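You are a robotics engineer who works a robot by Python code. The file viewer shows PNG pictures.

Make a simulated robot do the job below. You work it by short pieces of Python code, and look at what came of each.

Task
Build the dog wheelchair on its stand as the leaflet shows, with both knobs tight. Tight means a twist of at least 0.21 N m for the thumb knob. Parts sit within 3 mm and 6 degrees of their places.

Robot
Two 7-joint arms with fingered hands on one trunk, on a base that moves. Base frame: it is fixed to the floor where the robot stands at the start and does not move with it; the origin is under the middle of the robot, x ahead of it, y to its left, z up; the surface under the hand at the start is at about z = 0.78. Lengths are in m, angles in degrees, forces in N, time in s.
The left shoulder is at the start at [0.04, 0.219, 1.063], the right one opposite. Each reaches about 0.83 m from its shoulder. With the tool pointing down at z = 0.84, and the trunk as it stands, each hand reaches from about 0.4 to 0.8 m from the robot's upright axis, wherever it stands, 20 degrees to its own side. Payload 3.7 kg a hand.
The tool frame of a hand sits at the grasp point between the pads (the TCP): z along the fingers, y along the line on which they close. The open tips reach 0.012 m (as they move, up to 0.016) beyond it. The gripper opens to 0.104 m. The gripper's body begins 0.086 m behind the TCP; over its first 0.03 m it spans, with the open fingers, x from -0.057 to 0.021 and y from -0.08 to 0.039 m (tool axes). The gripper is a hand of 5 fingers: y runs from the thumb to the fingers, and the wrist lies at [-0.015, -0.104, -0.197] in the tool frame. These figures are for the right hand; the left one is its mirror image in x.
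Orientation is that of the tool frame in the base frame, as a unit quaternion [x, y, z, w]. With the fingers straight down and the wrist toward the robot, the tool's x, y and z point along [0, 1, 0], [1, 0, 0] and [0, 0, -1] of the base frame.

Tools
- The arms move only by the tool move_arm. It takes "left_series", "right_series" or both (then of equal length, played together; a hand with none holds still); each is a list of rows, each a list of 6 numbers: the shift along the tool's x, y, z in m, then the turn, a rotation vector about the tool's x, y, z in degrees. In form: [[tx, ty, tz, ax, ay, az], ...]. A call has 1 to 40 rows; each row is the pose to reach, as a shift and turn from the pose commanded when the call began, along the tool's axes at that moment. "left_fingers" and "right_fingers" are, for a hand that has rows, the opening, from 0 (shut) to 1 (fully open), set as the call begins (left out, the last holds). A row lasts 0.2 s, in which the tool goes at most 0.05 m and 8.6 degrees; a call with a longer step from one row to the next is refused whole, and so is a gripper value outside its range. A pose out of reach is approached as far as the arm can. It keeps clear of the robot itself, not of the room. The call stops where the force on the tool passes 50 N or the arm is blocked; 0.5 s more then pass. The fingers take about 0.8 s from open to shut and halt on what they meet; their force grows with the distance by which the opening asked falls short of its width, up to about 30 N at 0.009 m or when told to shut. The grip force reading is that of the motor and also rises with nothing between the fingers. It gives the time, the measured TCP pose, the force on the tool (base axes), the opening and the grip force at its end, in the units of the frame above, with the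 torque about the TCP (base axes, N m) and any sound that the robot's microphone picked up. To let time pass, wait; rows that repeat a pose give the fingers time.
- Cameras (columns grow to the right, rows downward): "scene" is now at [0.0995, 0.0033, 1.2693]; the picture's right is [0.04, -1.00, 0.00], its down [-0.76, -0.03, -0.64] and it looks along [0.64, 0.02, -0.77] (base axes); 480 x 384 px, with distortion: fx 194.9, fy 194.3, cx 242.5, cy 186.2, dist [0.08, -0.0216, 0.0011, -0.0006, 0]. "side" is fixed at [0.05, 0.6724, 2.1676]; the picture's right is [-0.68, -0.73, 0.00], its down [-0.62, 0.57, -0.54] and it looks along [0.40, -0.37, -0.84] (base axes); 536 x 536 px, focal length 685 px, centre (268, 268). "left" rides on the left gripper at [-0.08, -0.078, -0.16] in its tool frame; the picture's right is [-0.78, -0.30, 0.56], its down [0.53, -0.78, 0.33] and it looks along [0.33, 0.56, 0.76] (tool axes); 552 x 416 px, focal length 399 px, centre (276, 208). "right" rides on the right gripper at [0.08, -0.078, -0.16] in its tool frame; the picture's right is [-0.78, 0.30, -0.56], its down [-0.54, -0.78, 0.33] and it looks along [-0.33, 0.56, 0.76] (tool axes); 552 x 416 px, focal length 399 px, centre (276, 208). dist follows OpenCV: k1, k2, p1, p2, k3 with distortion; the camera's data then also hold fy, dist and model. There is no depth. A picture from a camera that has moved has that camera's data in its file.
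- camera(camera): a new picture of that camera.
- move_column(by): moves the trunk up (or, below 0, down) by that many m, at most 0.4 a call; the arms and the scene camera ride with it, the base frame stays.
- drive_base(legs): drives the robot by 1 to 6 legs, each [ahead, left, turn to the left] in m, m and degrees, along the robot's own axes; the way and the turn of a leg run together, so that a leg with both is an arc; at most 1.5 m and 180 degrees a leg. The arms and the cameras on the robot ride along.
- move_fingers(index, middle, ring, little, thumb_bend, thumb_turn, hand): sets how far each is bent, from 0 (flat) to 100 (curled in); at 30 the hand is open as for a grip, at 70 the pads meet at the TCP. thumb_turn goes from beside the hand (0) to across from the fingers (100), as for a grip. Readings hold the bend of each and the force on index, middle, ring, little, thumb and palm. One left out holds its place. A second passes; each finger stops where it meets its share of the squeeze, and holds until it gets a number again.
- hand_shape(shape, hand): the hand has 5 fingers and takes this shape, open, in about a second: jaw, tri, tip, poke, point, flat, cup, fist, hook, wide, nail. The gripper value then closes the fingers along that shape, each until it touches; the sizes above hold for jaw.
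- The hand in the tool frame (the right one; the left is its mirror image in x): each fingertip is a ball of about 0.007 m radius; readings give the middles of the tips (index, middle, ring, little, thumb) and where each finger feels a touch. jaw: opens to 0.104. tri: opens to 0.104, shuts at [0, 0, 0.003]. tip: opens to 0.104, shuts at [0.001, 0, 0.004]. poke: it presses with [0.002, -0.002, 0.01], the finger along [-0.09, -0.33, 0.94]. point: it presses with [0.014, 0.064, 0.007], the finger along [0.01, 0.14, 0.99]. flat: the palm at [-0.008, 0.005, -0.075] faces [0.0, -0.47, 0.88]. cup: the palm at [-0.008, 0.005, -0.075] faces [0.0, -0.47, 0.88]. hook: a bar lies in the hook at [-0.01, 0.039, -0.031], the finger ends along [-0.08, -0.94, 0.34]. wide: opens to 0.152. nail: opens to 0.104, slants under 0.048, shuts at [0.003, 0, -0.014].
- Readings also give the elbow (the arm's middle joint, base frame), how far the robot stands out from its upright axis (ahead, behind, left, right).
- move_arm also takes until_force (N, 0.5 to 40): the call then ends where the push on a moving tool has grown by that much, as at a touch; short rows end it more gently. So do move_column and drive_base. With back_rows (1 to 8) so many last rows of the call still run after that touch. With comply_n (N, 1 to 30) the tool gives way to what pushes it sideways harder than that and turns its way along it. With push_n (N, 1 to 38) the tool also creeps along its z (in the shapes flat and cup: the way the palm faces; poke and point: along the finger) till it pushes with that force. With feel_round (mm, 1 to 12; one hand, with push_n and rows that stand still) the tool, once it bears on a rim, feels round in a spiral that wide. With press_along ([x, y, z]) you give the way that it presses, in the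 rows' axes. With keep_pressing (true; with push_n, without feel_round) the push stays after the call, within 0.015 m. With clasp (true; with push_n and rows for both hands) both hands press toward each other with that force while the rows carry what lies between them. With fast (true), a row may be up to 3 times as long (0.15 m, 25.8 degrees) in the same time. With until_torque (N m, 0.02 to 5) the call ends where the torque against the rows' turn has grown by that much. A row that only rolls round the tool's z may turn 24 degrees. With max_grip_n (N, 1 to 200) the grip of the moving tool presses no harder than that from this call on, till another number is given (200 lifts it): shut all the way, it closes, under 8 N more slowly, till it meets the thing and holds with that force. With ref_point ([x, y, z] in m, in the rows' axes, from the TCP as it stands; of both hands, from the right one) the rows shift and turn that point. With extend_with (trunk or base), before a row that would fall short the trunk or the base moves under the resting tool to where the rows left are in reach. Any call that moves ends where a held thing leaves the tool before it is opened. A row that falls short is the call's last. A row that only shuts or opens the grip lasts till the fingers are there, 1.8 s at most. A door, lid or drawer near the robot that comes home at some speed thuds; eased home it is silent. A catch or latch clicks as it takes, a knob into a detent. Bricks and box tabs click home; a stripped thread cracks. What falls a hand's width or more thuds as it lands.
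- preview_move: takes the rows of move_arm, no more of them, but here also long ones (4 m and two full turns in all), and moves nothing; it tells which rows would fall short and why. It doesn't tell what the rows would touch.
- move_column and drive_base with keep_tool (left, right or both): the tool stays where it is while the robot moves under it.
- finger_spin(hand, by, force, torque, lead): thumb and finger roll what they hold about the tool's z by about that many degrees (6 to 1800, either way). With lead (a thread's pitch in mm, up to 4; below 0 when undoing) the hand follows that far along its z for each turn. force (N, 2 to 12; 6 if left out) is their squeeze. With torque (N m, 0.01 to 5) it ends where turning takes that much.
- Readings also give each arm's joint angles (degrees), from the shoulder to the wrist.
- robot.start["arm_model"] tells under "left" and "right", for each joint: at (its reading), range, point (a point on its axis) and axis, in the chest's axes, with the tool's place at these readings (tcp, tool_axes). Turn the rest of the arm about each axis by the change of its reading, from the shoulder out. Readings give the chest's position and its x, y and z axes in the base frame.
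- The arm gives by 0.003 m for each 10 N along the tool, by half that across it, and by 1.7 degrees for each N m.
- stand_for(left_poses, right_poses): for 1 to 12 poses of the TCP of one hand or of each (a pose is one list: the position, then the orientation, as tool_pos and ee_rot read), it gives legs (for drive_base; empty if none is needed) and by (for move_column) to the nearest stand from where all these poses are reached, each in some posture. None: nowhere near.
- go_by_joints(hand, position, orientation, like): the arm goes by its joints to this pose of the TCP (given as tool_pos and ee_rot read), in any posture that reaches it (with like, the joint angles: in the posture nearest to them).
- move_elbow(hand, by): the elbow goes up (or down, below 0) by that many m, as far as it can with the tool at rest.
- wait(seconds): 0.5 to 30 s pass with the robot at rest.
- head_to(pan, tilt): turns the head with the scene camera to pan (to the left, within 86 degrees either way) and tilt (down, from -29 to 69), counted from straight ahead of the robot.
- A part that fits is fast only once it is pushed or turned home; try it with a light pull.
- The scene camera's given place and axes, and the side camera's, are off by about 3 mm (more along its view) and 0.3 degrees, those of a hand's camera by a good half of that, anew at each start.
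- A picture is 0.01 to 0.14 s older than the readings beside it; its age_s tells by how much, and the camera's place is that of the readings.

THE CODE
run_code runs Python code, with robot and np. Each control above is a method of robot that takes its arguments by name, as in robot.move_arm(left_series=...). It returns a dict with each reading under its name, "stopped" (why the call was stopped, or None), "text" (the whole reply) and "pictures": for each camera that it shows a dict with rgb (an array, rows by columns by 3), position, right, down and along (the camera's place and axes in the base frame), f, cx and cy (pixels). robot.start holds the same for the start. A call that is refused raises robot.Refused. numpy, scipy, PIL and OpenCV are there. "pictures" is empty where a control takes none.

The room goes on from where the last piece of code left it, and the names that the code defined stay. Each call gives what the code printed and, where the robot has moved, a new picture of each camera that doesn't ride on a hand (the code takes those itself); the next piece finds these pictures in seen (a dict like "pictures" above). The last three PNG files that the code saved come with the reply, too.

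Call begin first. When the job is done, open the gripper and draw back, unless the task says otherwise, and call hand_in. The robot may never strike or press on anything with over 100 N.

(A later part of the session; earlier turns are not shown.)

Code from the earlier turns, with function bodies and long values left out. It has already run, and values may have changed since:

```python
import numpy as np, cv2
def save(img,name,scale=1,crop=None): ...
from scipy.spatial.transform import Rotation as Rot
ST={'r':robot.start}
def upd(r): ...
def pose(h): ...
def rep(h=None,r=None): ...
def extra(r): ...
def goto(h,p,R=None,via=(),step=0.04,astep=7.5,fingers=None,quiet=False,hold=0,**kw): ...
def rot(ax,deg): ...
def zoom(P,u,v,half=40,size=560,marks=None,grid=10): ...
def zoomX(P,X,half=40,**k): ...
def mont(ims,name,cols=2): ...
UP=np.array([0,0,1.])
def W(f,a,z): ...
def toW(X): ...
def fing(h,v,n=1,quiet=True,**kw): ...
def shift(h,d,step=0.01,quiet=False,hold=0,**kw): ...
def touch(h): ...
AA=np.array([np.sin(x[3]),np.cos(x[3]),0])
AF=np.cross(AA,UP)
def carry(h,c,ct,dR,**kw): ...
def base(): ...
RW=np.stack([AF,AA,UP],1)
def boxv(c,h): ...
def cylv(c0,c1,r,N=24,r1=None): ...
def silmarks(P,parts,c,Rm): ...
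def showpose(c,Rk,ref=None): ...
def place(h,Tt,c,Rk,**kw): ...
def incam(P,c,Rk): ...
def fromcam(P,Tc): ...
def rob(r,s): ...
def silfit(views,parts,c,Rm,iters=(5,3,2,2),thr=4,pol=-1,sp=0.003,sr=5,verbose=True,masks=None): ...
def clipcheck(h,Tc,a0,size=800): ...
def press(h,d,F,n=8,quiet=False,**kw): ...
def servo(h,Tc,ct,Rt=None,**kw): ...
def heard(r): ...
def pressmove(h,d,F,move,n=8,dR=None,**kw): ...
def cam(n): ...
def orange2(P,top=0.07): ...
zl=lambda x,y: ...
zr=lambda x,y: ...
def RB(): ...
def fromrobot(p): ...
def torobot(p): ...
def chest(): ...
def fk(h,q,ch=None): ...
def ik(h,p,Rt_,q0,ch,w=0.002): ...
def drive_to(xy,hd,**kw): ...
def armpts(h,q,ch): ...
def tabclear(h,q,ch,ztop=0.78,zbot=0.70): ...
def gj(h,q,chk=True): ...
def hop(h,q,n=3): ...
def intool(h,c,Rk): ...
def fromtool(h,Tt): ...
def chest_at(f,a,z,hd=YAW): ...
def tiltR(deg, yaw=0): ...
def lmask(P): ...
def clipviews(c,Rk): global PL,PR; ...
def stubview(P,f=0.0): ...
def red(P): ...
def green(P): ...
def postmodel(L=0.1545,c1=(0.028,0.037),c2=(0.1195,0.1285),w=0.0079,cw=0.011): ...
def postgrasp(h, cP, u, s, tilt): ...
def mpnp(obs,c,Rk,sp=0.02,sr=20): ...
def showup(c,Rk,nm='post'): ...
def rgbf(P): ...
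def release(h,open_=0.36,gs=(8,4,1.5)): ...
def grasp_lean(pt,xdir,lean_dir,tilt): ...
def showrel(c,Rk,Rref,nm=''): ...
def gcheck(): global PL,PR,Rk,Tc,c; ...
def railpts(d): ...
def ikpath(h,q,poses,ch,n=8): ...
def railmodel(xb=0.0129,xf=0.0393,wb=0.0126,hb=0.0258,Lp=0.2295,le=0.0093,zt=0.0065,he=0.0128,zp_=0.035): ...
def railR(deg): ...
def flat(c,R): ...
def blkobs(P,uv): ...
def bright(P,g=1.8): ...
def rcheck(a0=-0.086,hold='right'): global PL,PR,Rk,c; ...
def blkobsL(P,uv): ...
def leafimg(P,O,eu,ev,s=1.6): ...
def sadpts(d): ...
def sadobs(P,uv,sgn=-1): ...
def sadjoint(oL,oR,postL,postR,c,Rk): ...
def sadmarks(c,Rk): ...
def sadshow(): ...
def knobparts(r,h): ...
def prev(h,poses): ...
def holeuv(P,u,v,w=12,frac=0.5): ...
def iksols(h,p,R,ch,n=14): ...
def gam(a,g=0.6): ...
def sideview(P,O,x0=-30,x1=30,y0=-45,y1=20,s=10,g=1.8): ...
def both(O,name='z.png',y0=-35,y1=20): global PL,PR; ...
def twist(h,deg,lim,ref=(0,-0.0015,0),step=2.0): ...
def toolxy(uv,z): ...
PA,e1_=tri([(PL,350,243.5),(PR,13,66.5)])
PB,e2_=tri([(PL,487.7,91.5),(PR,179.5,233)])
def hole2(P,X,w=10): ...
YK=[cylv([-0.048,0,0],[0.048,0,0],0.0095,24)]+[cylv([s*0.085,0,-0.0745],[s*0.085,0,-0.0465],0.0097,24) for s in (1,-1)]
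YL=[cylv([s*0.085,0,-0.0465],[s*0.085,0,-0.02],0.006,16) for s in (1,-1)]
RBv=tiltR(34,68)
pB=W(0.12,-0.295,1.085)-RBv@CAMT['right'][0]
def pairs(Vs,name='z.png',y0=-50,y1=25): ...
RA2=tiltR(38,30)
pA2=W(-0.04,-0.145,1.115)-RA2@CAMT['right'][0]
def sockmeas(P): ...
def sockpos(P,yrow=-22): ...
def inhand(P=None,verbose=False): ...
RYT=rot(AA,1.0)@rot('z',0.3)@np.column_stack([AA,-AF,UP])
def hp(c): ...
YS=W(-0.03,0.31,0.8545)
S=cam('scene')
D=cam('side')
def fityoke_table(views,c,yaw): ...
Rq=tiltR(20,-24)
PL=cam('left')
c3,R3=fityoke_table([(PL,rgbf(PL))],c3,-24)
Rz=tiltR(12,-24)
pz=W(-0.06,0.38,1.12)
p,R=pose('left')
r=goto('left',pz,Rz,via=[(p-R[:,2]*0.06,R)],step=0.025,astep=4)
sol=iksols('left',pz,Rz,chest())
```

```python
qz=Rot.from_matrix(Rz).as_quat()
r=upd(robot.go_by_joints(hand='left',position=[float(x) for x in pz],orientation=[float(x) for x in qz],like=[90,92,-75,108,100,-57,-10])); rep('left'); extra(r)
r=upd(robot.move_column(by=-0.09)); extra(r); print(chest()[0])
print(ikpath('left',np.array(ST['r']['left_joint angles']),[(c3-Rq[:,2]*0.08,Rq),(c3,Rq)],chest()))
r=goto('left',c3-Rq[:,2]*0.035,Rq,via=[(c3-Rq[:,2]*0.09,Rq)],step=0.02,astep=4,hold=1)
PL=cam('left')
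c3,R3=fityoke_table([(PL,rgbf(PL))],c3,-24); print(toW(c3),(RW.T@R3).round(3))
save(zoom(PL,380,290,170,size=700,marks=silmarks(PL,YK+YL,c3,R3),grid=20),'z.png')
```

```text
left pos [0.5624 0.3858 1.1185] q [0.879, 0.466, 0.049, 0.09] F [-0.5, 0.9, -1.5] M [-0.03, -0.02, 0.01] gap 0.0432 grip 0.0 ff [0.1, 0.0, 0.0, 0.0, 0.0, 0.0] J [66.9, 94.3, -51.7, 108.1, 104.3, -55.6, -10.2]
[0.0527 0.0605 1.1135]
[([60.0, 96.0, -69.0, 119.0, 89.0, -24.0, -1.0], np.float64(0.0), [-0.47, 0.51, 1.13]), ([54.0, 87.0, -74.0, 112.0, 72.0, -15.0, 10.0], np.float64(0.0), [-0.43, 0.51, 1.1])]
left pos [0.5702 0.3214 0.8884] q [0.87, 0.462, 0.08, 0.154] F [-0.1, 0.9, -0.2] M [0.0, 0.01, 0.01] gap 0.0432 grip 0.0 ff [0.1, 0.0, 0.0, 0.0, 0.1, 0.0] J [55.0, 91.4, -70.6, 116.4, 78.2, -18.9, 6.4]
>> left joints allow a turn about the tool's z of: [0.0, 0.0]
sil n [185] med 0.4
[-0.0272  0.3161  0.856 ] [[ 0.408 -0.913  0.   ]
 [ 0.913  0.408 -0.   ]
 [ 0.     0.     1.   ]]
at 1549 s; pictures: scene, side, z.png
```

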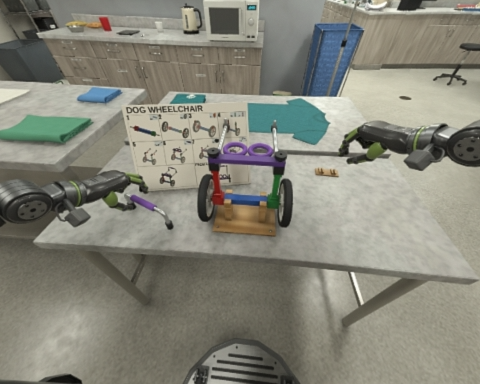

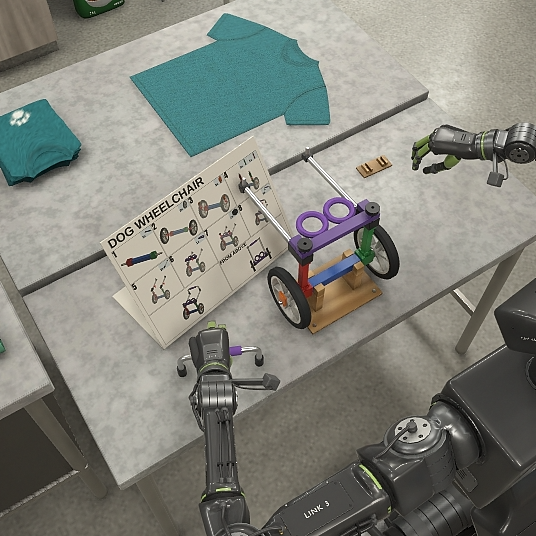

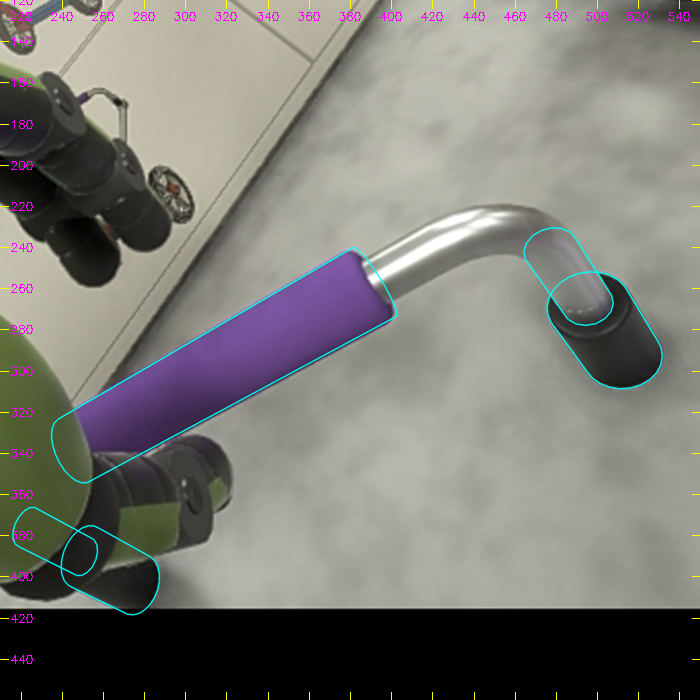

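```python
c3[2]=0.855
gl=c3-Rq@np.array([0,-0.0015,0.003])
r=goto('left',gl,Rq,step=0.007,hold=1)
PL=cam('left'); p,R=pose('left'); c4,R4=fityoke_table([(PL,rgbf(PL))],c3,-24); print('in tool',(R.T@(c4-p)*1000).round(1))
r=fing('left',0,n=2,max_grip_n=5,quiet=False); touch('left')
r=fing('left',0,n=2,max_grip_n=9,quiet=False); touch('left')
r=shift('left',UP*0.004,step=0.002,hold=1,quiet=True)
PL=cam('left'); p,R=pose('left')
c5,R5=silfit([(PL,rgbf(PL))],YK,c4+UP*0.004,R4,iters=(8,5,3,2),pol=0,thr=8,sp=0.002,sr=4)
YT=(R.T@(c5-p),R.T@R5); print(YT[0]*1000,(RW.T@R5).round(3))
def inhand(P=None):
    P=P or cam('left'); p,R=pose('left'); c,Rm=p+R@YT[0],R@YT[1]
    c_,R_=silfit([(P,rgbf(P))],YK,c,Rm,iters=(5,3,2),pol=0,thr=8,sp=0.001,sr=3,verbose=False)
    s=np.array([-0.085,0,-0.0745])
    return (R.T@(c_+R_@s-c-Rm@s)*1000).round(1).tolist(),np.degrees(R.T@Rot.from_matrix(R_@Rm.T).as_rotvec()).round(1).tolist()
for i in range(8):
    r=upd(robot.wait(seconds=0.8)); print(inhand(),r['left_finger forces'],r['left_finger_gap'])
    if r['left_finger forces'][4]<2: break
save(zoom(PL,380,290,170,size=700,marks=silmarks(PL,YK+YL,c5,R5),grid=20),'z.png')
```

```text
left pos [0.5826 0.3174 0.8567] q [0.87, 0.461, 0.083, 0.155] F [0.0, -0.4, 0.0] M [-0.01, -0.02, -0.01] gap 0.0432 grip 0.0 ff [0.0, 0.0, 0.0, 0.0, 0.1, 0.0] J [52.5, 87.2, -72.1, 112.5, 72.3, -15.5, 9.4]
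>> left joints allow a turn about the tool's z of: [0.0, 0.0]
sil n [184] med 0.26
in tool [-2.3 -4.5 -0.5]
left pos [0.5825 0.3175 0.8563] q [0.87, 0.461, 0.083, 0.155] F [0.4, 0.6, 0.9] M [0.04, -0.01, 0.01] gap 0.0165 grip 5.2 ff [1.7, 3.1, 0.0, 0.0, 5.0, 0.1] J [52.5, 87.2, -72.1, 112.5, 72.2, -15.5, 9.5]
>> left joints allow a turn about the tool's z of: [0.0, 0.0]
['left_touch: [[-0.0092, 0.0098, 0.004], [0.0075, 0.0096, 0.0036], -, -, [0.0001, -0.0095, 0.0021]]'] [[-9.1, 15.4, 3.6], [7.6, 15.5, 4.1], [25.1, -6.5, -58.0], [35.9, -8.1, -64.1], [0.6, -15.7, 2.8]]
left pos [0.5825 0.3174 0.8566] q [0.87, 0.461, 0.082, 0.156] F [-0.3, 0.4, -0.2] M [-0.02, -0.03, -0.01] gap 0.0142 grip 9.1 ff [3.6, 4.7, 0.1, 0.0, 8.4, 0.0] J [52.5, 87.2, -72.1, 112.5, 72.2, -15.6, 9.4]
>> left joints allow a turn about the tool's z of: [0.0, 0.0]
['left_touch: [[-0.0078, 0.0107, 0.0033], [0.0079, 0.0092, 0.0041], -, -, [0.0002, -0.0117, 0.0037]]'] [[-8.1, 14.9, 4.2], [8.6, 14.4, 4.1], [25.6, -5.5, -64.1], [36.0, -5.3, -69.9], [0.6, -15.7, 2.8]]
sil n [178] med 0.2
[-3.3771 -1.6049 -1.5188] [[ 0.395 -0.919  0.006]
 [ 0.919  0.395 -0.006]
 [ 0.004  0.008  1.   ]]
([-0.1, -0.2, -0.3], [0.1, -0.1, 0.0]) [3.5, 4.7, 0.0, 0.0, 8.2, 0.0] 0.0141
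([0.3, -2.2, -1.0], [1.0, -0.2, 0.7]) [3.3, 4.7, 0.1, 0.1, 8.1, 0.0] 0.0155
([0.3, -2.2, -1.1], [1.0, -0.2, 0.7]) [3.3, 4.6, 0.0, 0.0, 8.1, 0.0] 0.0155
([0.3, -2.2, -1.1], [0.9, -0.2, 0.7]) [3.4, 4.6, 0.0, 0.0, 8.1, 0.1] 0.0155
([0.2, -2.2, -1.1], [1.0, -0.2, 0.7]) [3.3, 4.5, 0.0, 0.1, 8.1, 0.0] 0.0155
([-1.1, -1.3, -2.3], [0.0, -1.2, 0.5]) [3.3, 4.8, 0.0, 0.1, 8.3, 0.0] 0.0154
([-1.0, -1.2, -2.2], [0.0, -1.2, 0.5]) [3.3, 4.8, 0.0, 0.0, 8.2, 0.0] 0.0154
([-1.1, -1.3, -2.1], [0.1, -1.2, 0.5]) [3.3, 4.8, 0.0, 0.0, 8.2, 0.0] 0.0154
at 1560 s; pictures: scene, side, z.png
```

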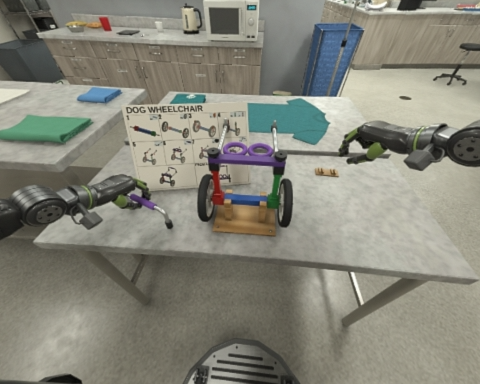

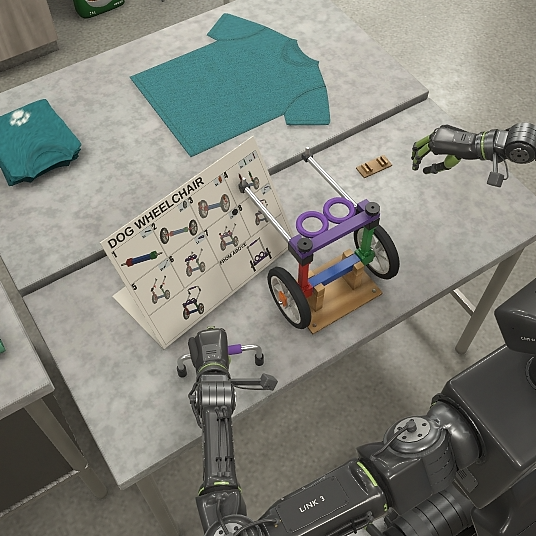

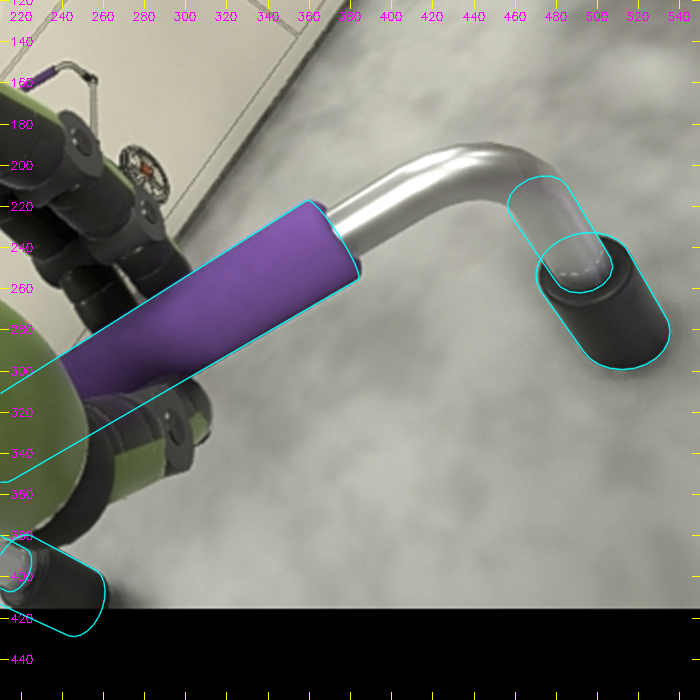

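```python
YK=[cylv([-0.0485,0,0],[0.0485,0,0],0.0099,24)]+[cylv([s*0.085,0,-0.0745],[s*0.085,0,-0.0465],0.0099,24) for s in (1,-1)]
r=fing('left',0.15,n=3,max_grip_n=14,quiet=False); touch('left')
PL=cam('left'); p,R=pose('left')
c5,R5=silfit([(PL,rgbf(PL))],YK,p+R@(YT[0]+[0.001,0.001,0.003]),R@YT[1],iters=(8,5,3,2),pol=0,thr=8,sp=0.002,sr=4)
YT=(R.T@(c5-p),R.T@R5); print(YT[0]*1000,(RW.T@R5).round(3))
for i in range(12):
    r=upd(robot.wait(seconds=0.8)); print(inhand(),r['left_finger forces'],r['left_finger_gap'])
    if r['left_finger forces'][4]<1.5: break
```

```text
left pos [0.5819 0.3188 0.8615] q [0.87, 0.461, 0.084, 0.156] F [0.4, -0.3, -0.4] M [-0.02, -0.02, -0.02] gap 0.0155 grip 0.0 ff [0.4, 0.6, 0.0, 0.0, 1.3, 0.0] J [52.8, 87.6, -71.7, 113.0, 72.8, -16.1, 9.3]
>> left joints allow a turn about the tool's z of: [0.0, 0.0]
['left_touch: [[-0.0091, 0.009, 0.004], [0.0096, 0.0081, 0.0042], -, -, [0.0011, -0.0117, 0.0041]]'] [[-8.7, 14.9, 3.8], [8.6, 14.4, 4.1], [24.8, -4.0, -66.4], [37.1, -6.1, -69.9], [1.4, -18.1, 3.1]]
sil n [170] med 0.23
[-1.6847 -0.19    4.0591] [[ 0.399 -0.915  0.057]
 [ 0.917  0.398 -0.027]
 [ 0.002  0.063  0.998]]
([-2.0, -1.1, -1.0], [2.2, 0.6, -1.3]) [1.2, 1.5, 0.0, 0.0, 3.0, 0.0] 0.0168
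([-0.6, -1.6, 0.0], [2.1, 1.2, -0.8]) [1.4, 1.9, 0.0, 0.0, 3.5, 0.0] 0.015
([-0.2, -2.5, -1.1], [1.3, -0.3, 0.8]) [1.9, 1.8, 0.0, 0.0, 3.9, 0.1] 0.0173
([-0.6, -0.6, -0.6], [1.8, -0.0, -0.5]) [1.8, 1.8, 0.1, 0.0, 3.7, 0.0] 0.0152
([-0.2, -3.7, -2.5], [2.3, -0.8, 1.2]) [4.3, 4.1, 0.0, 0.0, 8.7, 0.1] 0.0164
([-1.3, -2.2, -3.4], [1.5, -1.5, 0.7]) [2.4, 2.9, 0.1, 0.0, 5.5, 0.1] 0.0179
([-0.2, -3.7, -2.6], [2.3, -0.8, 1.2]) [1.7, 2.3, 0.0, 0.1, 4.3, 0.0] 0.017
([-0.1, -3.3, -1.7], [1.8, -0.3, 1.1]) [1.8, 2.5, 0.1, 0.1, 4.7, 0.0] 0.0169
([-0.5, -3.3, -1.6], [1.8, -0.6, 1.1]) [1.0, 1.3, 0.0, 0.0, 2.5, 0.1] 0.0165
([-0.7, -2.2, -1.6], [1.1, -1.0, 0.8]) [1.0, 1.3, 0.0, 0.0, 2.2, 0.1] 0.0157
([-1.2, -3.1, -1.2], [2.8, 0.8, -0.2]) [1.7, 2.2, 0.1, 0.0, 4.3, 0.0] 0.0168
([-1.0, -2.1, -1.9], [2.3, -0.7, -0.2]) [0.7, 1.0, 0.0, 0.0, 2.0, 0.0] 0.0162
at 1571 s; pictures: scene, side
```

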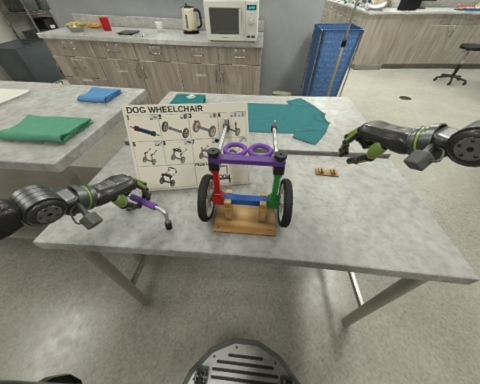

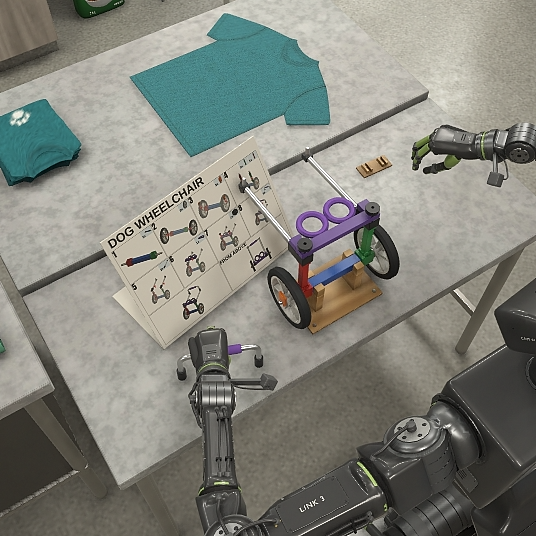

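```python
r=shift('left',-UP*0.004,step=0.002,hold=1,quiet=True)
r=fing('left',0.30,n=3,max_grip_n=200)
PL=cam('left'); p,R=pose('left'); c4,R4=fityoke_table([(PL,rgbf(PL))],c3,-24); d=R.T@(c4-p); print('in tool',(d*1000).round(1),(RW.T@R4).round(3))
r=shift('left',R@(d-np.array([0,-0.001,0.003])),hold=1,quiet=True)
r=fing('left',0,n=2,max_grip_n=5); r=fing('left',0,n=2,max_grip_n=9,quiet=False); touch('left')
print([l for l in r['text'].split('\n') if 'bend' in l or 'finger' in l and l.startswith('left')])
```

```text
sil n [172] med 0.25
in tool [-3.6 -5.7  1.2] [[ 0.404 -0.915  0.001]
 [ 0.915  0.404 -0.   ]
 [-0.     0.001  1.   ]]
left pos [0.5776 0.3187 0.8586] q [0.87, 0.461, 0.083, 0.156] F [0.3, -0.6, 0.3] M [0.01, 0.0, 0.02] gap 0.0158 grip 9.3 ff [4.0, 4.5, 0.0, 0.0, 8.5, 0.0] J [52.0, 88.4, -72.1, 114.0, 70.4, -15.1, 11.4]
>> left joints allow a turn about the tool's z of: [0.0, 0.0]
['left_touch: [[-0.0084, 0.0109, 0.0046], [0.0084, 0.0094, 0.0037], -, -, [-0.0008, -0.0106, 0.0033]]'] [[-8.2, 16.4, 3.7], [9.3, 15.7, 3.9], [24.6, -5.6, -64.0], [36.4, -5.8, -70.3], [-0.5, -15.6, 2.9]]
['left_finger_gap: 0.0158', 'left_bend: [64.0, 64.0, 100.0, 100.0, 65.0, 100.0]', 'left_finger forces: [4.0, 4.5, 0.0, 0.0, 8.5, 0.0]', 'left_fingertips: [[-0.0082, 0.0164, 0.0037], [0.0093, 0.0157, 0.0039], [0.0246, -0.0056, -0.064], [0.0364, -0.0058, -0.0703], [-0.0005, -0.0156, 0.0029]]', 'right_bend: [66.0, 66.0, 95.0, 96.0, 66.0, 100.0]']
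at 1577 s; pictures: scene, side
```

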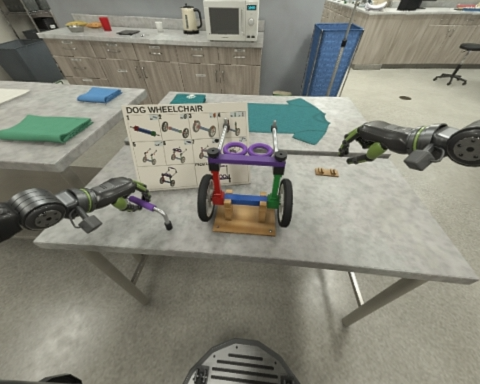

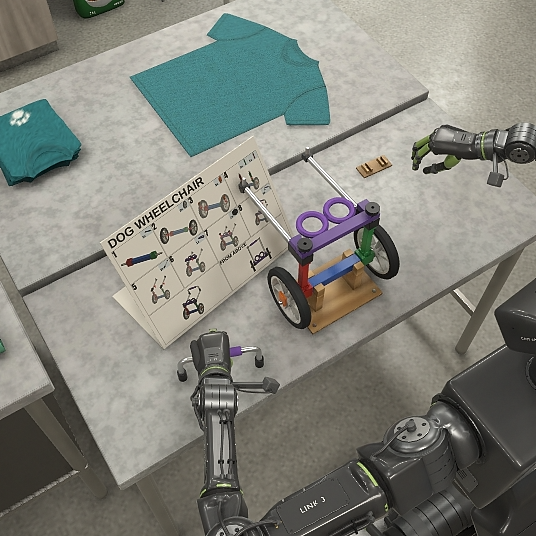

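```python
r=upd(robot.move_fingers(hand='left',little=100)); rep('left'); extra(r); touch('left')
if r['left_finger forces'][4]>3:
    r=shift('left',UP*0.003,step=0.002,hold=1,quiet=True)
    PL=cam('left'); p,R=pose('left')
    c5,R5=silfit([(PL,rgbf(PL))],YK,p+R@np.array([0,0,0.003]),R4,iters=(8,5,3,2),pol=0,thr=8,sp=0.002,sr=4)
    YT=(R.T@(c5-p),R.T@R5); print(YT[0]*1000,(RW.T@R5).round(3))
    for i in range(12):
        r=upd(robot.wait(seconds=0.8)); print(inhand(),r['left_finger forces'],r['left_finger_gap'])
        if r['left_finger forces'][4]<1.5: break
```

```text
left pos [0.5776 0.3188 0.8586] q [0.87, 0.461, 0.083, 0.156] F [0.2, -0.2, -0.8] M [-0.04, 0.01, 0.0] gap 0.0168 grip 7.9 ff [3.9, 4.4, 0.0, 0.0, 8.6, 0.0] J [52.0, 88.4, -72.1, 114.0, 70.4, -15.1, 11.4]
['left_touch: [[-0.0078, 0.0105, 0.0038], [0.0088, 0.0096, 0.0035], -, -, [0.0005, -0.0102, 0.0038]]'] [[-8.2, 16.4, 3.7], [9.3, 15.7, 3.9], [24.9, -4.7, -65.5], [35.8, -8.2, -68.9], [-0.5, -15.6, 2.9]]
sil n [155] med 0.22
[2.0608 0.5962 4.1923] [[ 0.396 -0.916  0.053]
 [ 0.917  0.398  0.016]
 [-0.036  0.043  0.998]]
([0.1, 0.1, 0.2], [0.2, -0.0, -0.1]) [3.9, 4.4, 0.1, 0.1, 8.6, 0.0] 0.0168
([0.1, 0.1, 0.1], [0.2, -0.0, -0.1]) [4.0, 4.3, 0.1, 0.0, 8.6, 0.0] 0.0168
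([0.1, 0.1, 0.2], [0.2, 0.0, -0.1]) [4.1, 4.3, 0.0, 0.0, 8.6, 0.1] 0.0168
([0.1, 0.1, 0.1], [0.2, -0.2, -0.1]) [4.0, 4.4, 0.0, 0.0, 8.6, 0.1] 0.0168
([0.1, 0.1, 0.2], [0.2, -0.1, -0.1]) [4.0, 4.3, 0.1, 0.1, 8.5, 0.1] 0.0168
([0.1, 0.1, 0.1], [0.2, -0.1, -0.1]) [4.0, 4.3, 0.1, 0.1, 8.6, 0.0] 0.0168
([0.1, 0.1, 0.1], [0.2, -0.0, -0.1]) [4.1, 4.3, 0.0, 0.0, 8.6, 0.0] 0.0168
([0.1, 0.1, 0.2], [0.2, 0.0, -0.2]) [4.0, 4.3, 0.0, 0.0, 8.6, 0.0] 0.0168
([0.1, 0.1, 0.2], [0.2, -0.0, -0.1]) [4.1, 4.3, 0.0, 0.0, 8.6, 0.1] 0.0168
([0.1, 0.1, 0.1], [0.2, -0.1, -0.1]) [4.0, 4.3, 0.1, 0.0, 8.6, 0.1] 0.0168
([0.1, 0.1, 0.2], [0.2, -0.1, -0.1]) [4.0, 4.3, 0.0, 0.1, 8.7, 0.1] 0.0168
([0.1, 0.1, 0.2], [0.2, -0.0, -0.1]) [4.0, 4.3, 0.0, 0.0, 8.6, 0.0] 0.0168
at 1588 s; pictures: scene, side
```

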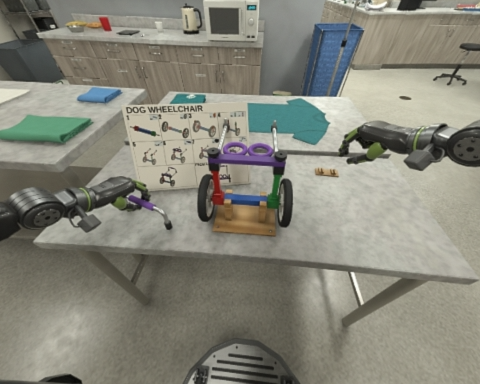

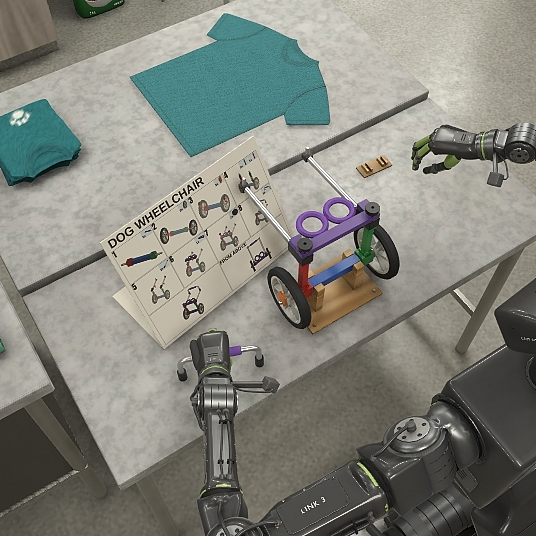

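```python
r=shift('left',UP*0.06,step=0.015,quiet=True); extra(r)
r=upd(robot.move_column(by=0.09)); extra(r)
Rh=RYT@YT[1].T
p,R=pose('left')
path=[(W(-0.02,0.30,1.15),R),(W(0.06,0.15,1.16),Rh),(W(0.125,0.005,1.15),Rh)]
t=prev('left',path); print(t[:100]); print(ikpath('left',np.array(ST['r']['left_joint angles']),path,chest()))
assert t.startswith('every')
r=goto('left',*path[-1],via=path[:-1],step=0.02,astep=4); print(inhand())
drive_to(W(-0.40,-0.03,0)[:2],base()[2]); print(inhand(),toW(pose('left')[0]),toW(pose('right')[0]),chest()[0])
```

```text
>> left joints allow a turn about the tool's z of: [0.0, 0.0]
every row is in reach
left fingertips at the last pose, as now bent (base frame): [[0.69, -0.03, 1.1
[([73.0, 84.0, -53.0, 114.0, 90.0, -52.0, 8.0], np.float64(0.0), [-0.41, 0.5, 1.2]), ([84.0, 45.0, -62.0, 113.0, 42.0, -86.0, 57.0], np.float64(0.0), [-0.23, 0.4, 1.19]), ([88.0, 18.0, -70.0, 89.0, 33.0, -85.0, 61.0], np.float64(0.0), [-0.16, 0.27, 1.2])]
left pos [ 0.6741 -0.0191  1.1501] q [0.758, 0.624, 0.138, 0.131] F [1.0, -0.4, -0.6] M [0.02, 0.02, -0.01] gap 0.0167 grip 8.2 ff [4.0, 4.2, 0.0, 0.1, 8.4, 0.1] J [87.7, 17.7, -68.5, 90.2, 32.5, -87.1, 60.6]
>> left joints allow a turn about the tool's z of: [120.0, -100.0]
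([1.0, 2.3, 2.0], [0.2, 1.5, -1.4])
base [0.157, 0.0405, -10.3] [-0.3969 -0.0301  0.    ] [0.668, 0.317, 0.368, 0.578] None
([0.5, -0.7, 1.0], [-0.8, -0.3, 0.3]) [0.2298 0.002  1.1493] [ 0.1607 -0.268   1.0986] [0.1594 0.0394 1.1972]
at 1599 s; pictures: scene, side
```

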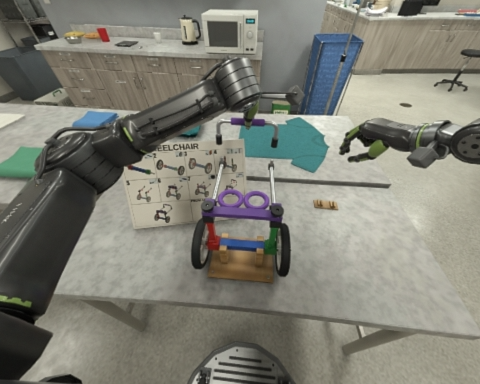

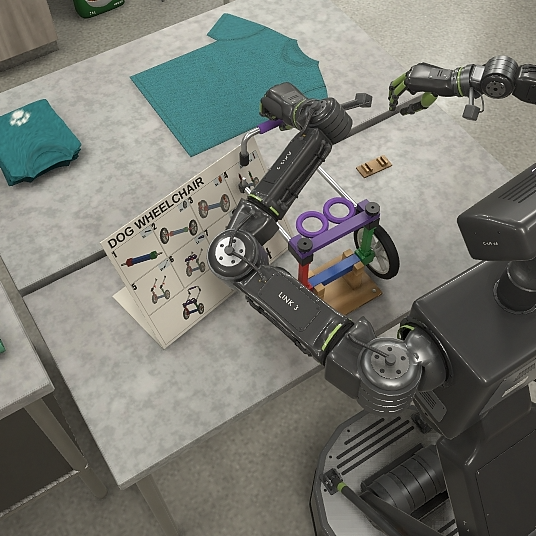

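```python
r=goto('left',W(0.235,0.0048,1.101)-Rh@YT[0],Rh,step=0.012,hold=1,quiet=True); extra(r)
t=prev('right',[(W(0.14,-0.19,1.07),tiltR(22,30)),(pA2,RA2)]); print(t[:60])
r=goto('right',pA2,RA2,via=[(W(0.14,-0.19,1.07),tiltR(22,30))],step=0.02,astep=5,quiet=True); extra(r)
VA=cam('right')
pathB=[(W(0.14,-0.20,1.06),tiltR(20,30)),(W(0.20,-0.23,1.04),tiltR(20,60)),(pB+UP*0.005,RBv)]
r=goto('right',*pathB[-1],via=pathB[:2],step=0.02,astep=5,quiet=True); extra(r)
VB=cam('right'); PL=cam('left'); pairs([VA,VB],y0=-50,y1=25); save(PL,'r.png',scale=2); rep('left')
```

```text
>> left joints allow a turn about the tool's z of: [120.0, -100.0]
every row is in reach
right fingertips at the last pose, as 
>> right joints allow a turn about the tool's z of: [120.0, -310.0]
>> right joints allow a turn about the tool's z of: [40.0, -20.0]
[ 0.647 -0.763  0.   ]
[ 0.223 -0.975  0.   ]
[ 0.959 -0.283  0.   ]
[ 0.883 -0.47   0.   ]
left pos [ 0.7812 -0.0374  1.1046] q [0.757, 0.625, 0.135, 0.134] F [0.3, -1.3, -0.5] M [-0.02, 0.01, -0.02] gap 0.0167 grip 8.6 ff [3.9, 4.2, 0.0, 0.0, 8.4, 0.1] J [83.0, 18.6, -70.1, 91.6, 28.5, -84.5, 63.0]
at 1606 s; pictures: scene, side, z.png, r.png
```

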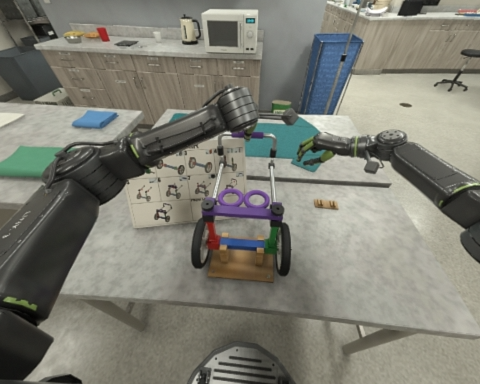

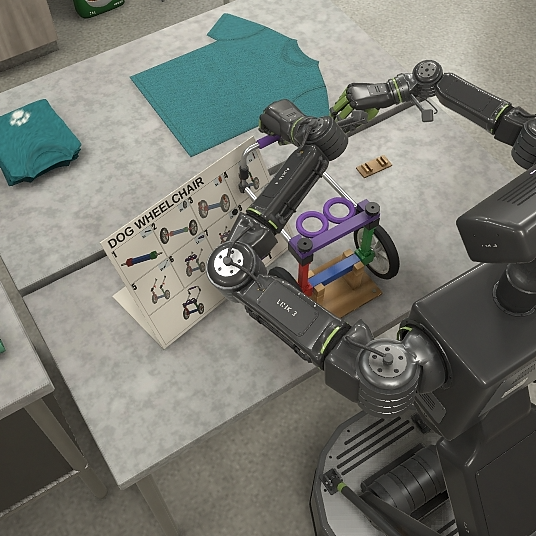

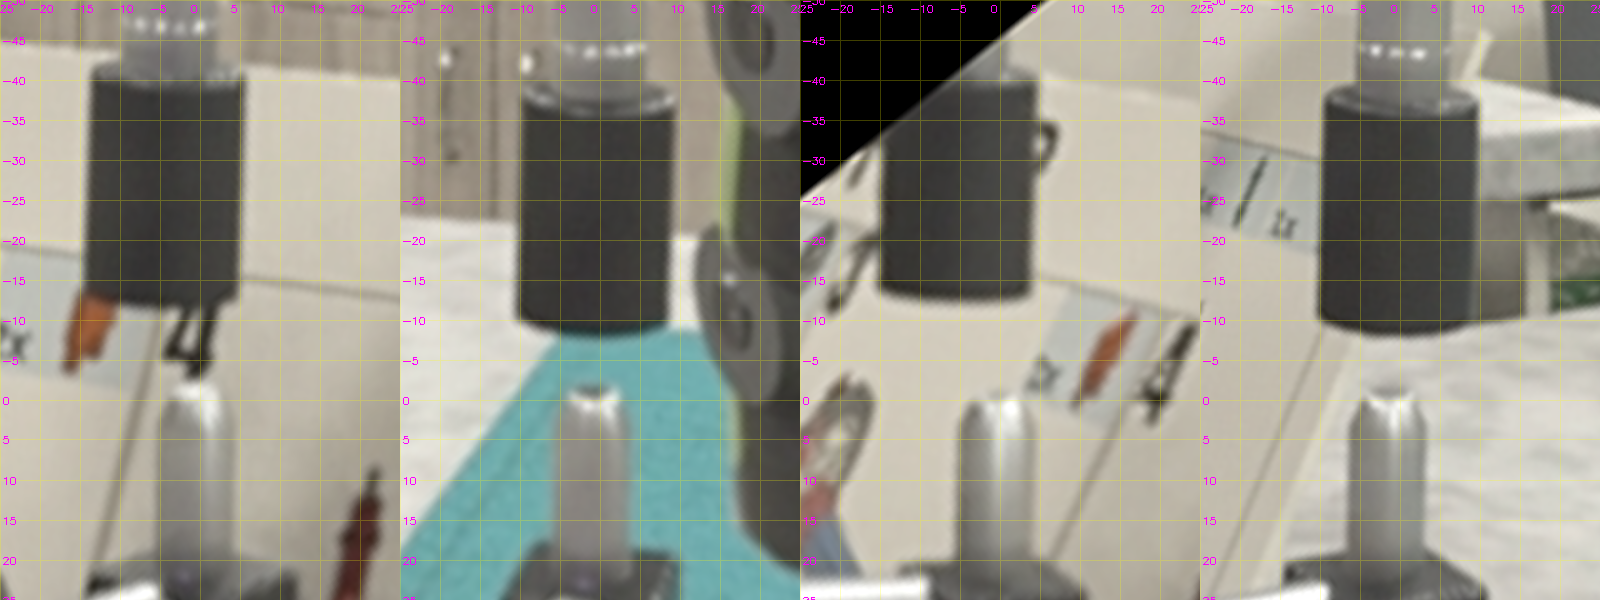

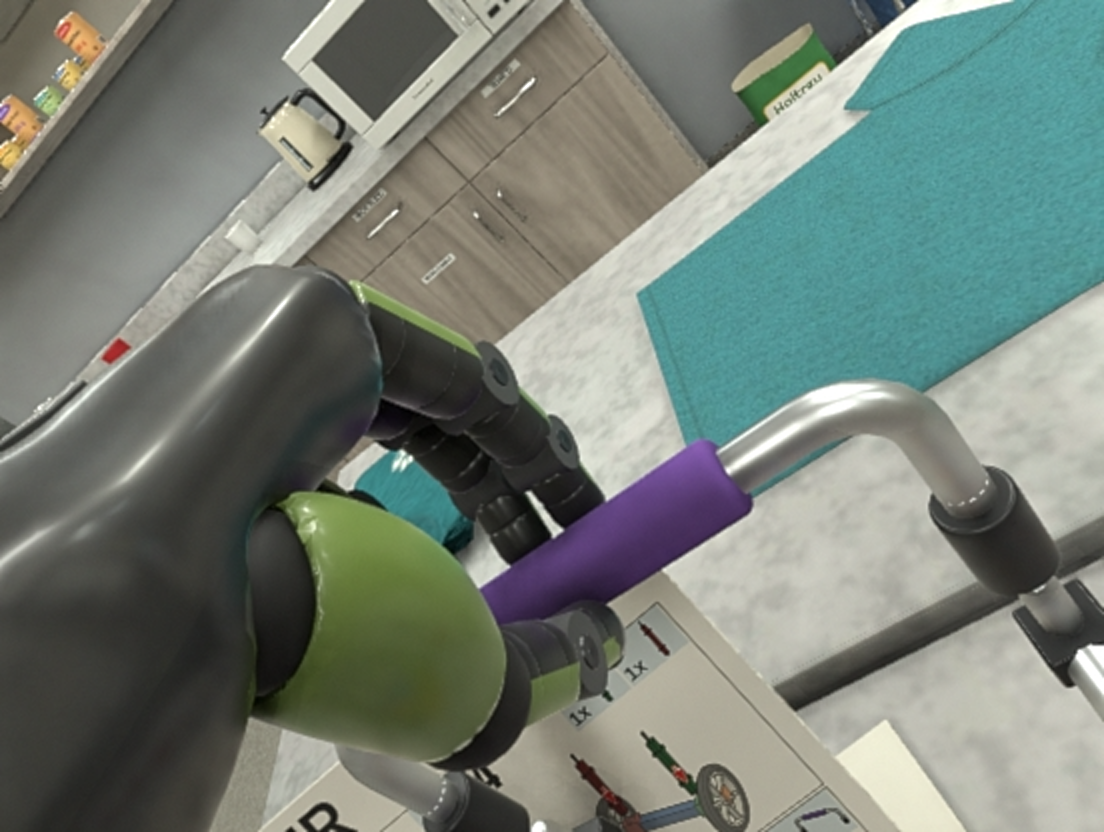

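```python
cm=(PA+PB)/2+UP*0.0113-AF*0.002
dR=rot('z',-2.1)@rot(AF,-1.35)@rot(AA,-0.8)
r=carry('left',cm,cm+AF*0.0018-AA*0.0006-UP*0.007,dR,step=0.003,hold=2,quiet=True)
def trio(name='z.png',y0=-40,y1=25):
    global VB,PL
    VB=cam('right'); PL=cam('left'); ims=[]
    for V,O in ((VB,PA),(VB,PB),(PL,PB)):
        im,ex,d=sideview(V,O,x0=-25,x1=25,y0=y0,y1=y1,s=9,g=1.3); ims.append(im); print((ex@RW).round(3))
    mont(ims,name,3)
trio()
```

```text
[ 0.959 -0.283  0.   ]
[ 0.882 -0.471  0.   ]
[-0.041 -0.999  0.   ]
at 1607 s; pictures: scene, side, z.png
```

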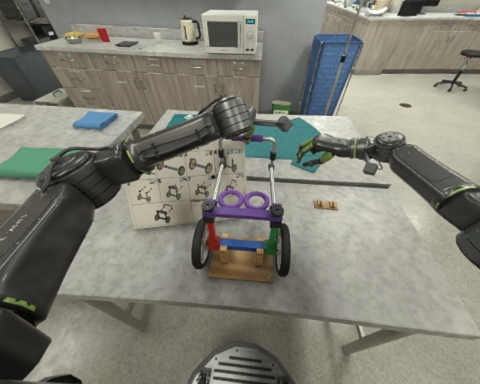

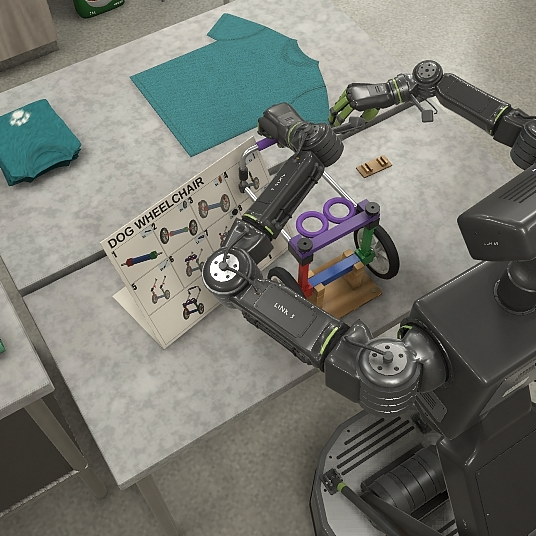

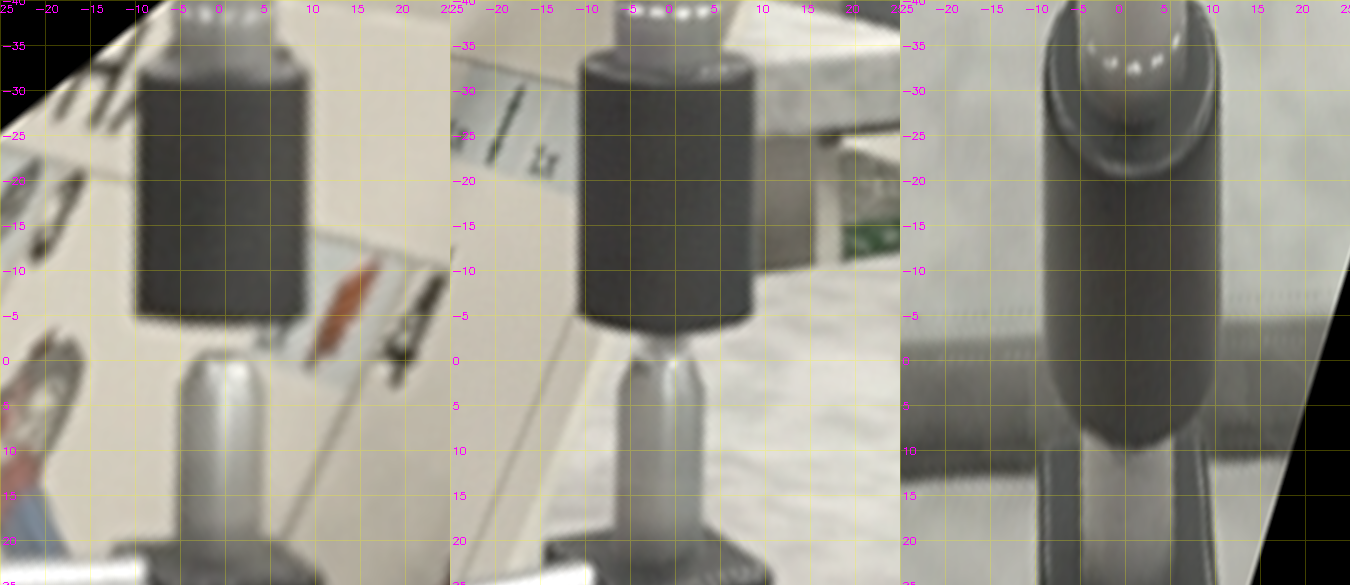

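```python
z0=pose('left')[0][2]
r=shift('left',-UP*0.012+AA*0.0003,step=0.001,until_force=2); print('dz',pose('left')[0][2]-z0)
trio(y0=-35,y1=35)
```

```text
left pos [ 0.7831 -0.0376  1.0872] q [0.766, 0.612, 0.129, 0.149] F [-0.6, -2.3, 0.1] M [0.01, -0.03, -0.03] gap 0.0164 grip 8.8 ff [3.8, 4.7, 0.0, 0.0, 8.2, 0.0] J [80.2, 20.9, -71.3, 93.8, 26.7, -80.1, 64.5]
>> left joints allow a turn about the tool's z of: [130.0, -110.0]
dz -0.011600000000000055
[ 0.959 -0.283  0.   ]
[ 0.883 -0.47   0.   ]
[-0.043 -0.999  0.   ]
at 1610 s; pictures: scene, side, z.png
```

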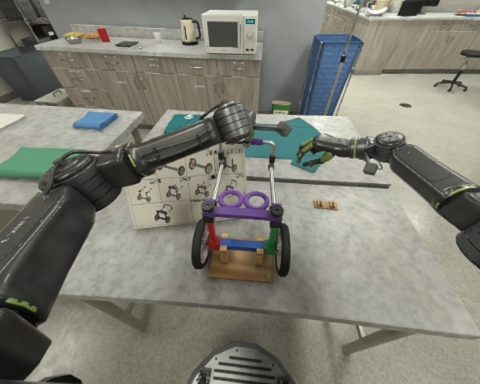

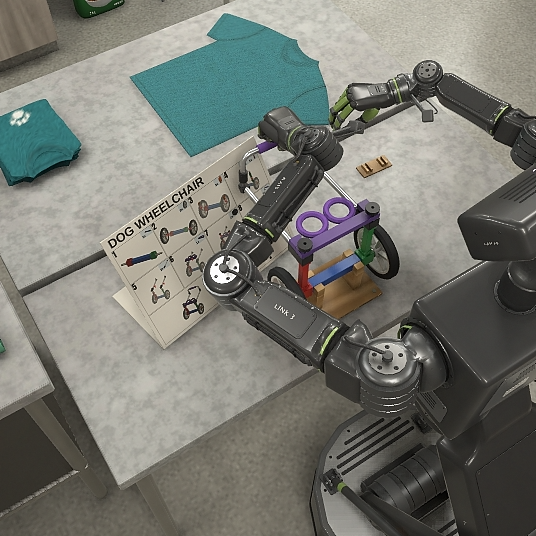

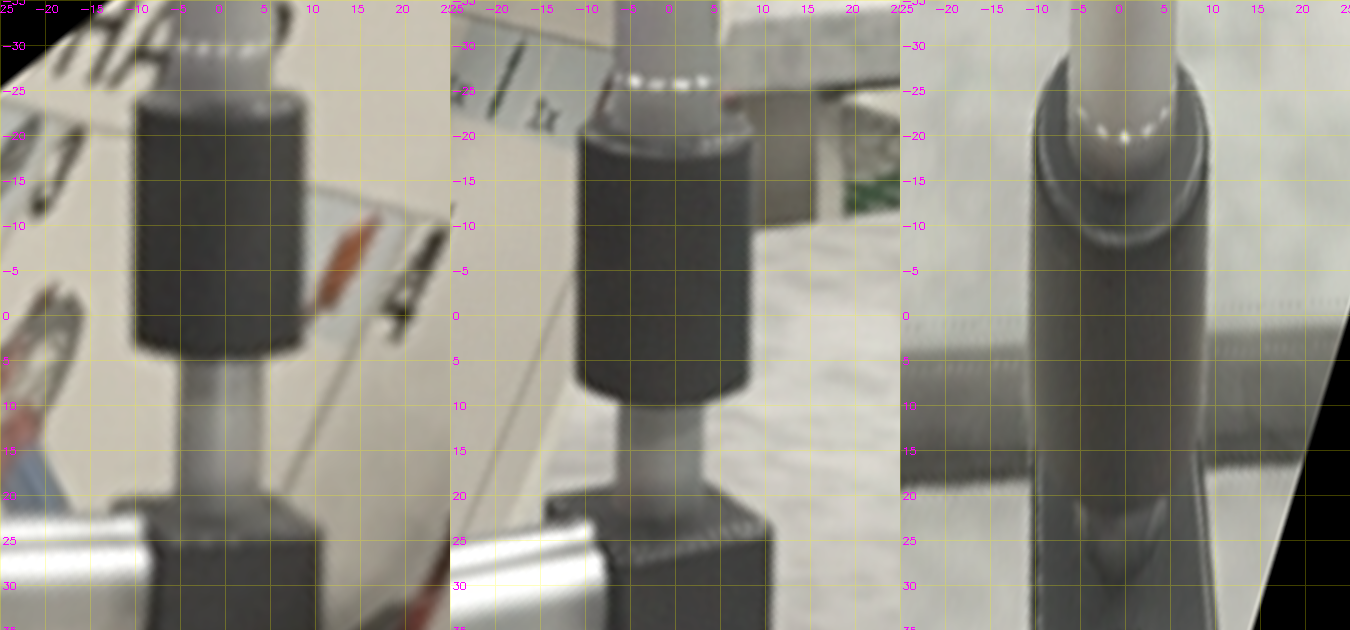

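```python
cm=(PA+PB)/2-UP*0.005
r=carry('left',cm,cm-AA*0.0008-UP*0.001,rot(AF,-0.6),step=0.001,hold=2,until_force=3)
r=upd(robot.wait(seconds=0.6)); print(r['left_force'],r['left_moment'],heard(r))
trio(y0=-35,y1=35)
```

```text
left pos [ 0.7831 -0.0374  1.0868] q [0.765, 0.613, 0.126, 0.153] F [-0.4, -0.4, 0.6] M [0.03, -0.03, -0.06] gap 0.0164 grip 8.1 ff [3.7, 5.1, 0.0, 0.0, 8.3, 0.1] J [79.9, 21.2, -71.0, 94.0, 26.7, -79.7, 64.8]
>> left joints allow a turn about the tool's z of: [130.0, -110.0]
[0.4, -1.6, 1.0] [-0.02, -0.03, -0.04] []
[ 0.959 -0.283  0.   ]
[ 0.883 -0.47   0.   ]
[-0.054 -0.999  0.   ]
at 1611 s; pictures: scene, side, z.png
```

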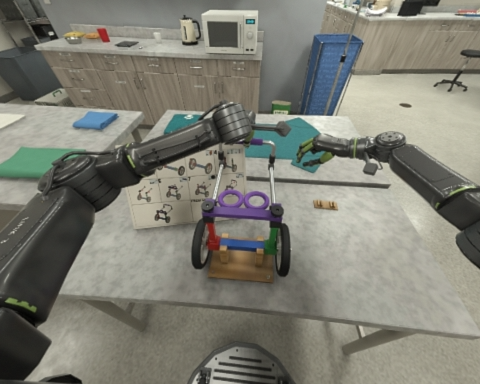

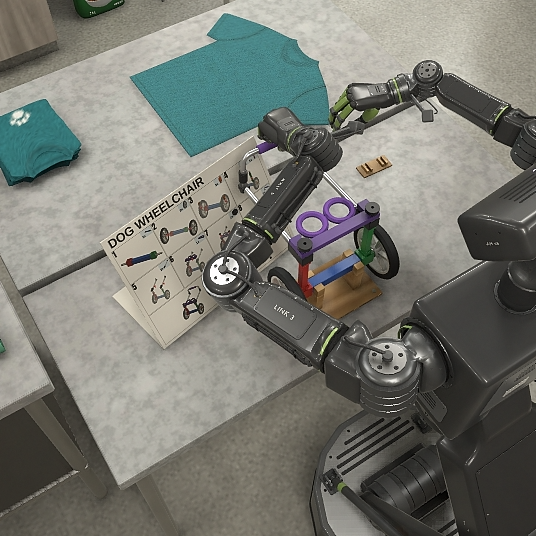

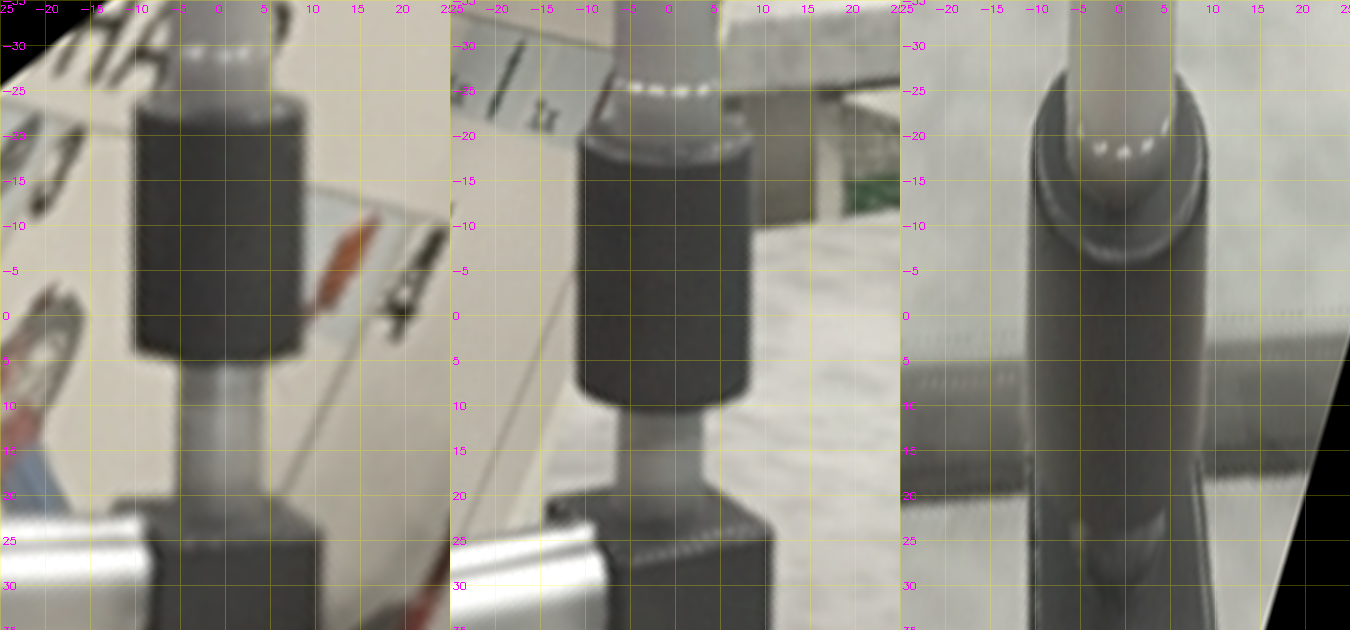

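```python
r=shift('left',-AA*0.001,step=0.001,hold=2,quiet=True)
r=upd(robot.wait(seconds=0.6)); print(np.array(r['left_force'])@RW,np.array(r['left_moment'])@RW,heard(r))
r=shift('left',-UP*0.005,step=0.001,until_force=2.5,quiet=True); print(r['stopped'],heard(r))
r=upd(robot.wait(seconds=0.6)); print(np.array(r['left_force'])@RW,np.array(r['left_moment'])@RW,heard(r),'dz',pose('left')[0][2]-z0)
trio(y0=-35,y1=35)
```

```text
[-0.7345 -0.4364 -0.5   ] [-0.0018  0.0098  0.    ] []
None []
[ 0.2953  0.0529 -1.2   ] [0.0457 0.0285 0.04  ] [] dz -0.019400000000000084
[ 0.959 -0.283  0.   ]
[ 0.883 -0.47   0.   ]
[-0.046 -0.999  0.   ]
at 1614 s; pictures: scene, side, z.png
```

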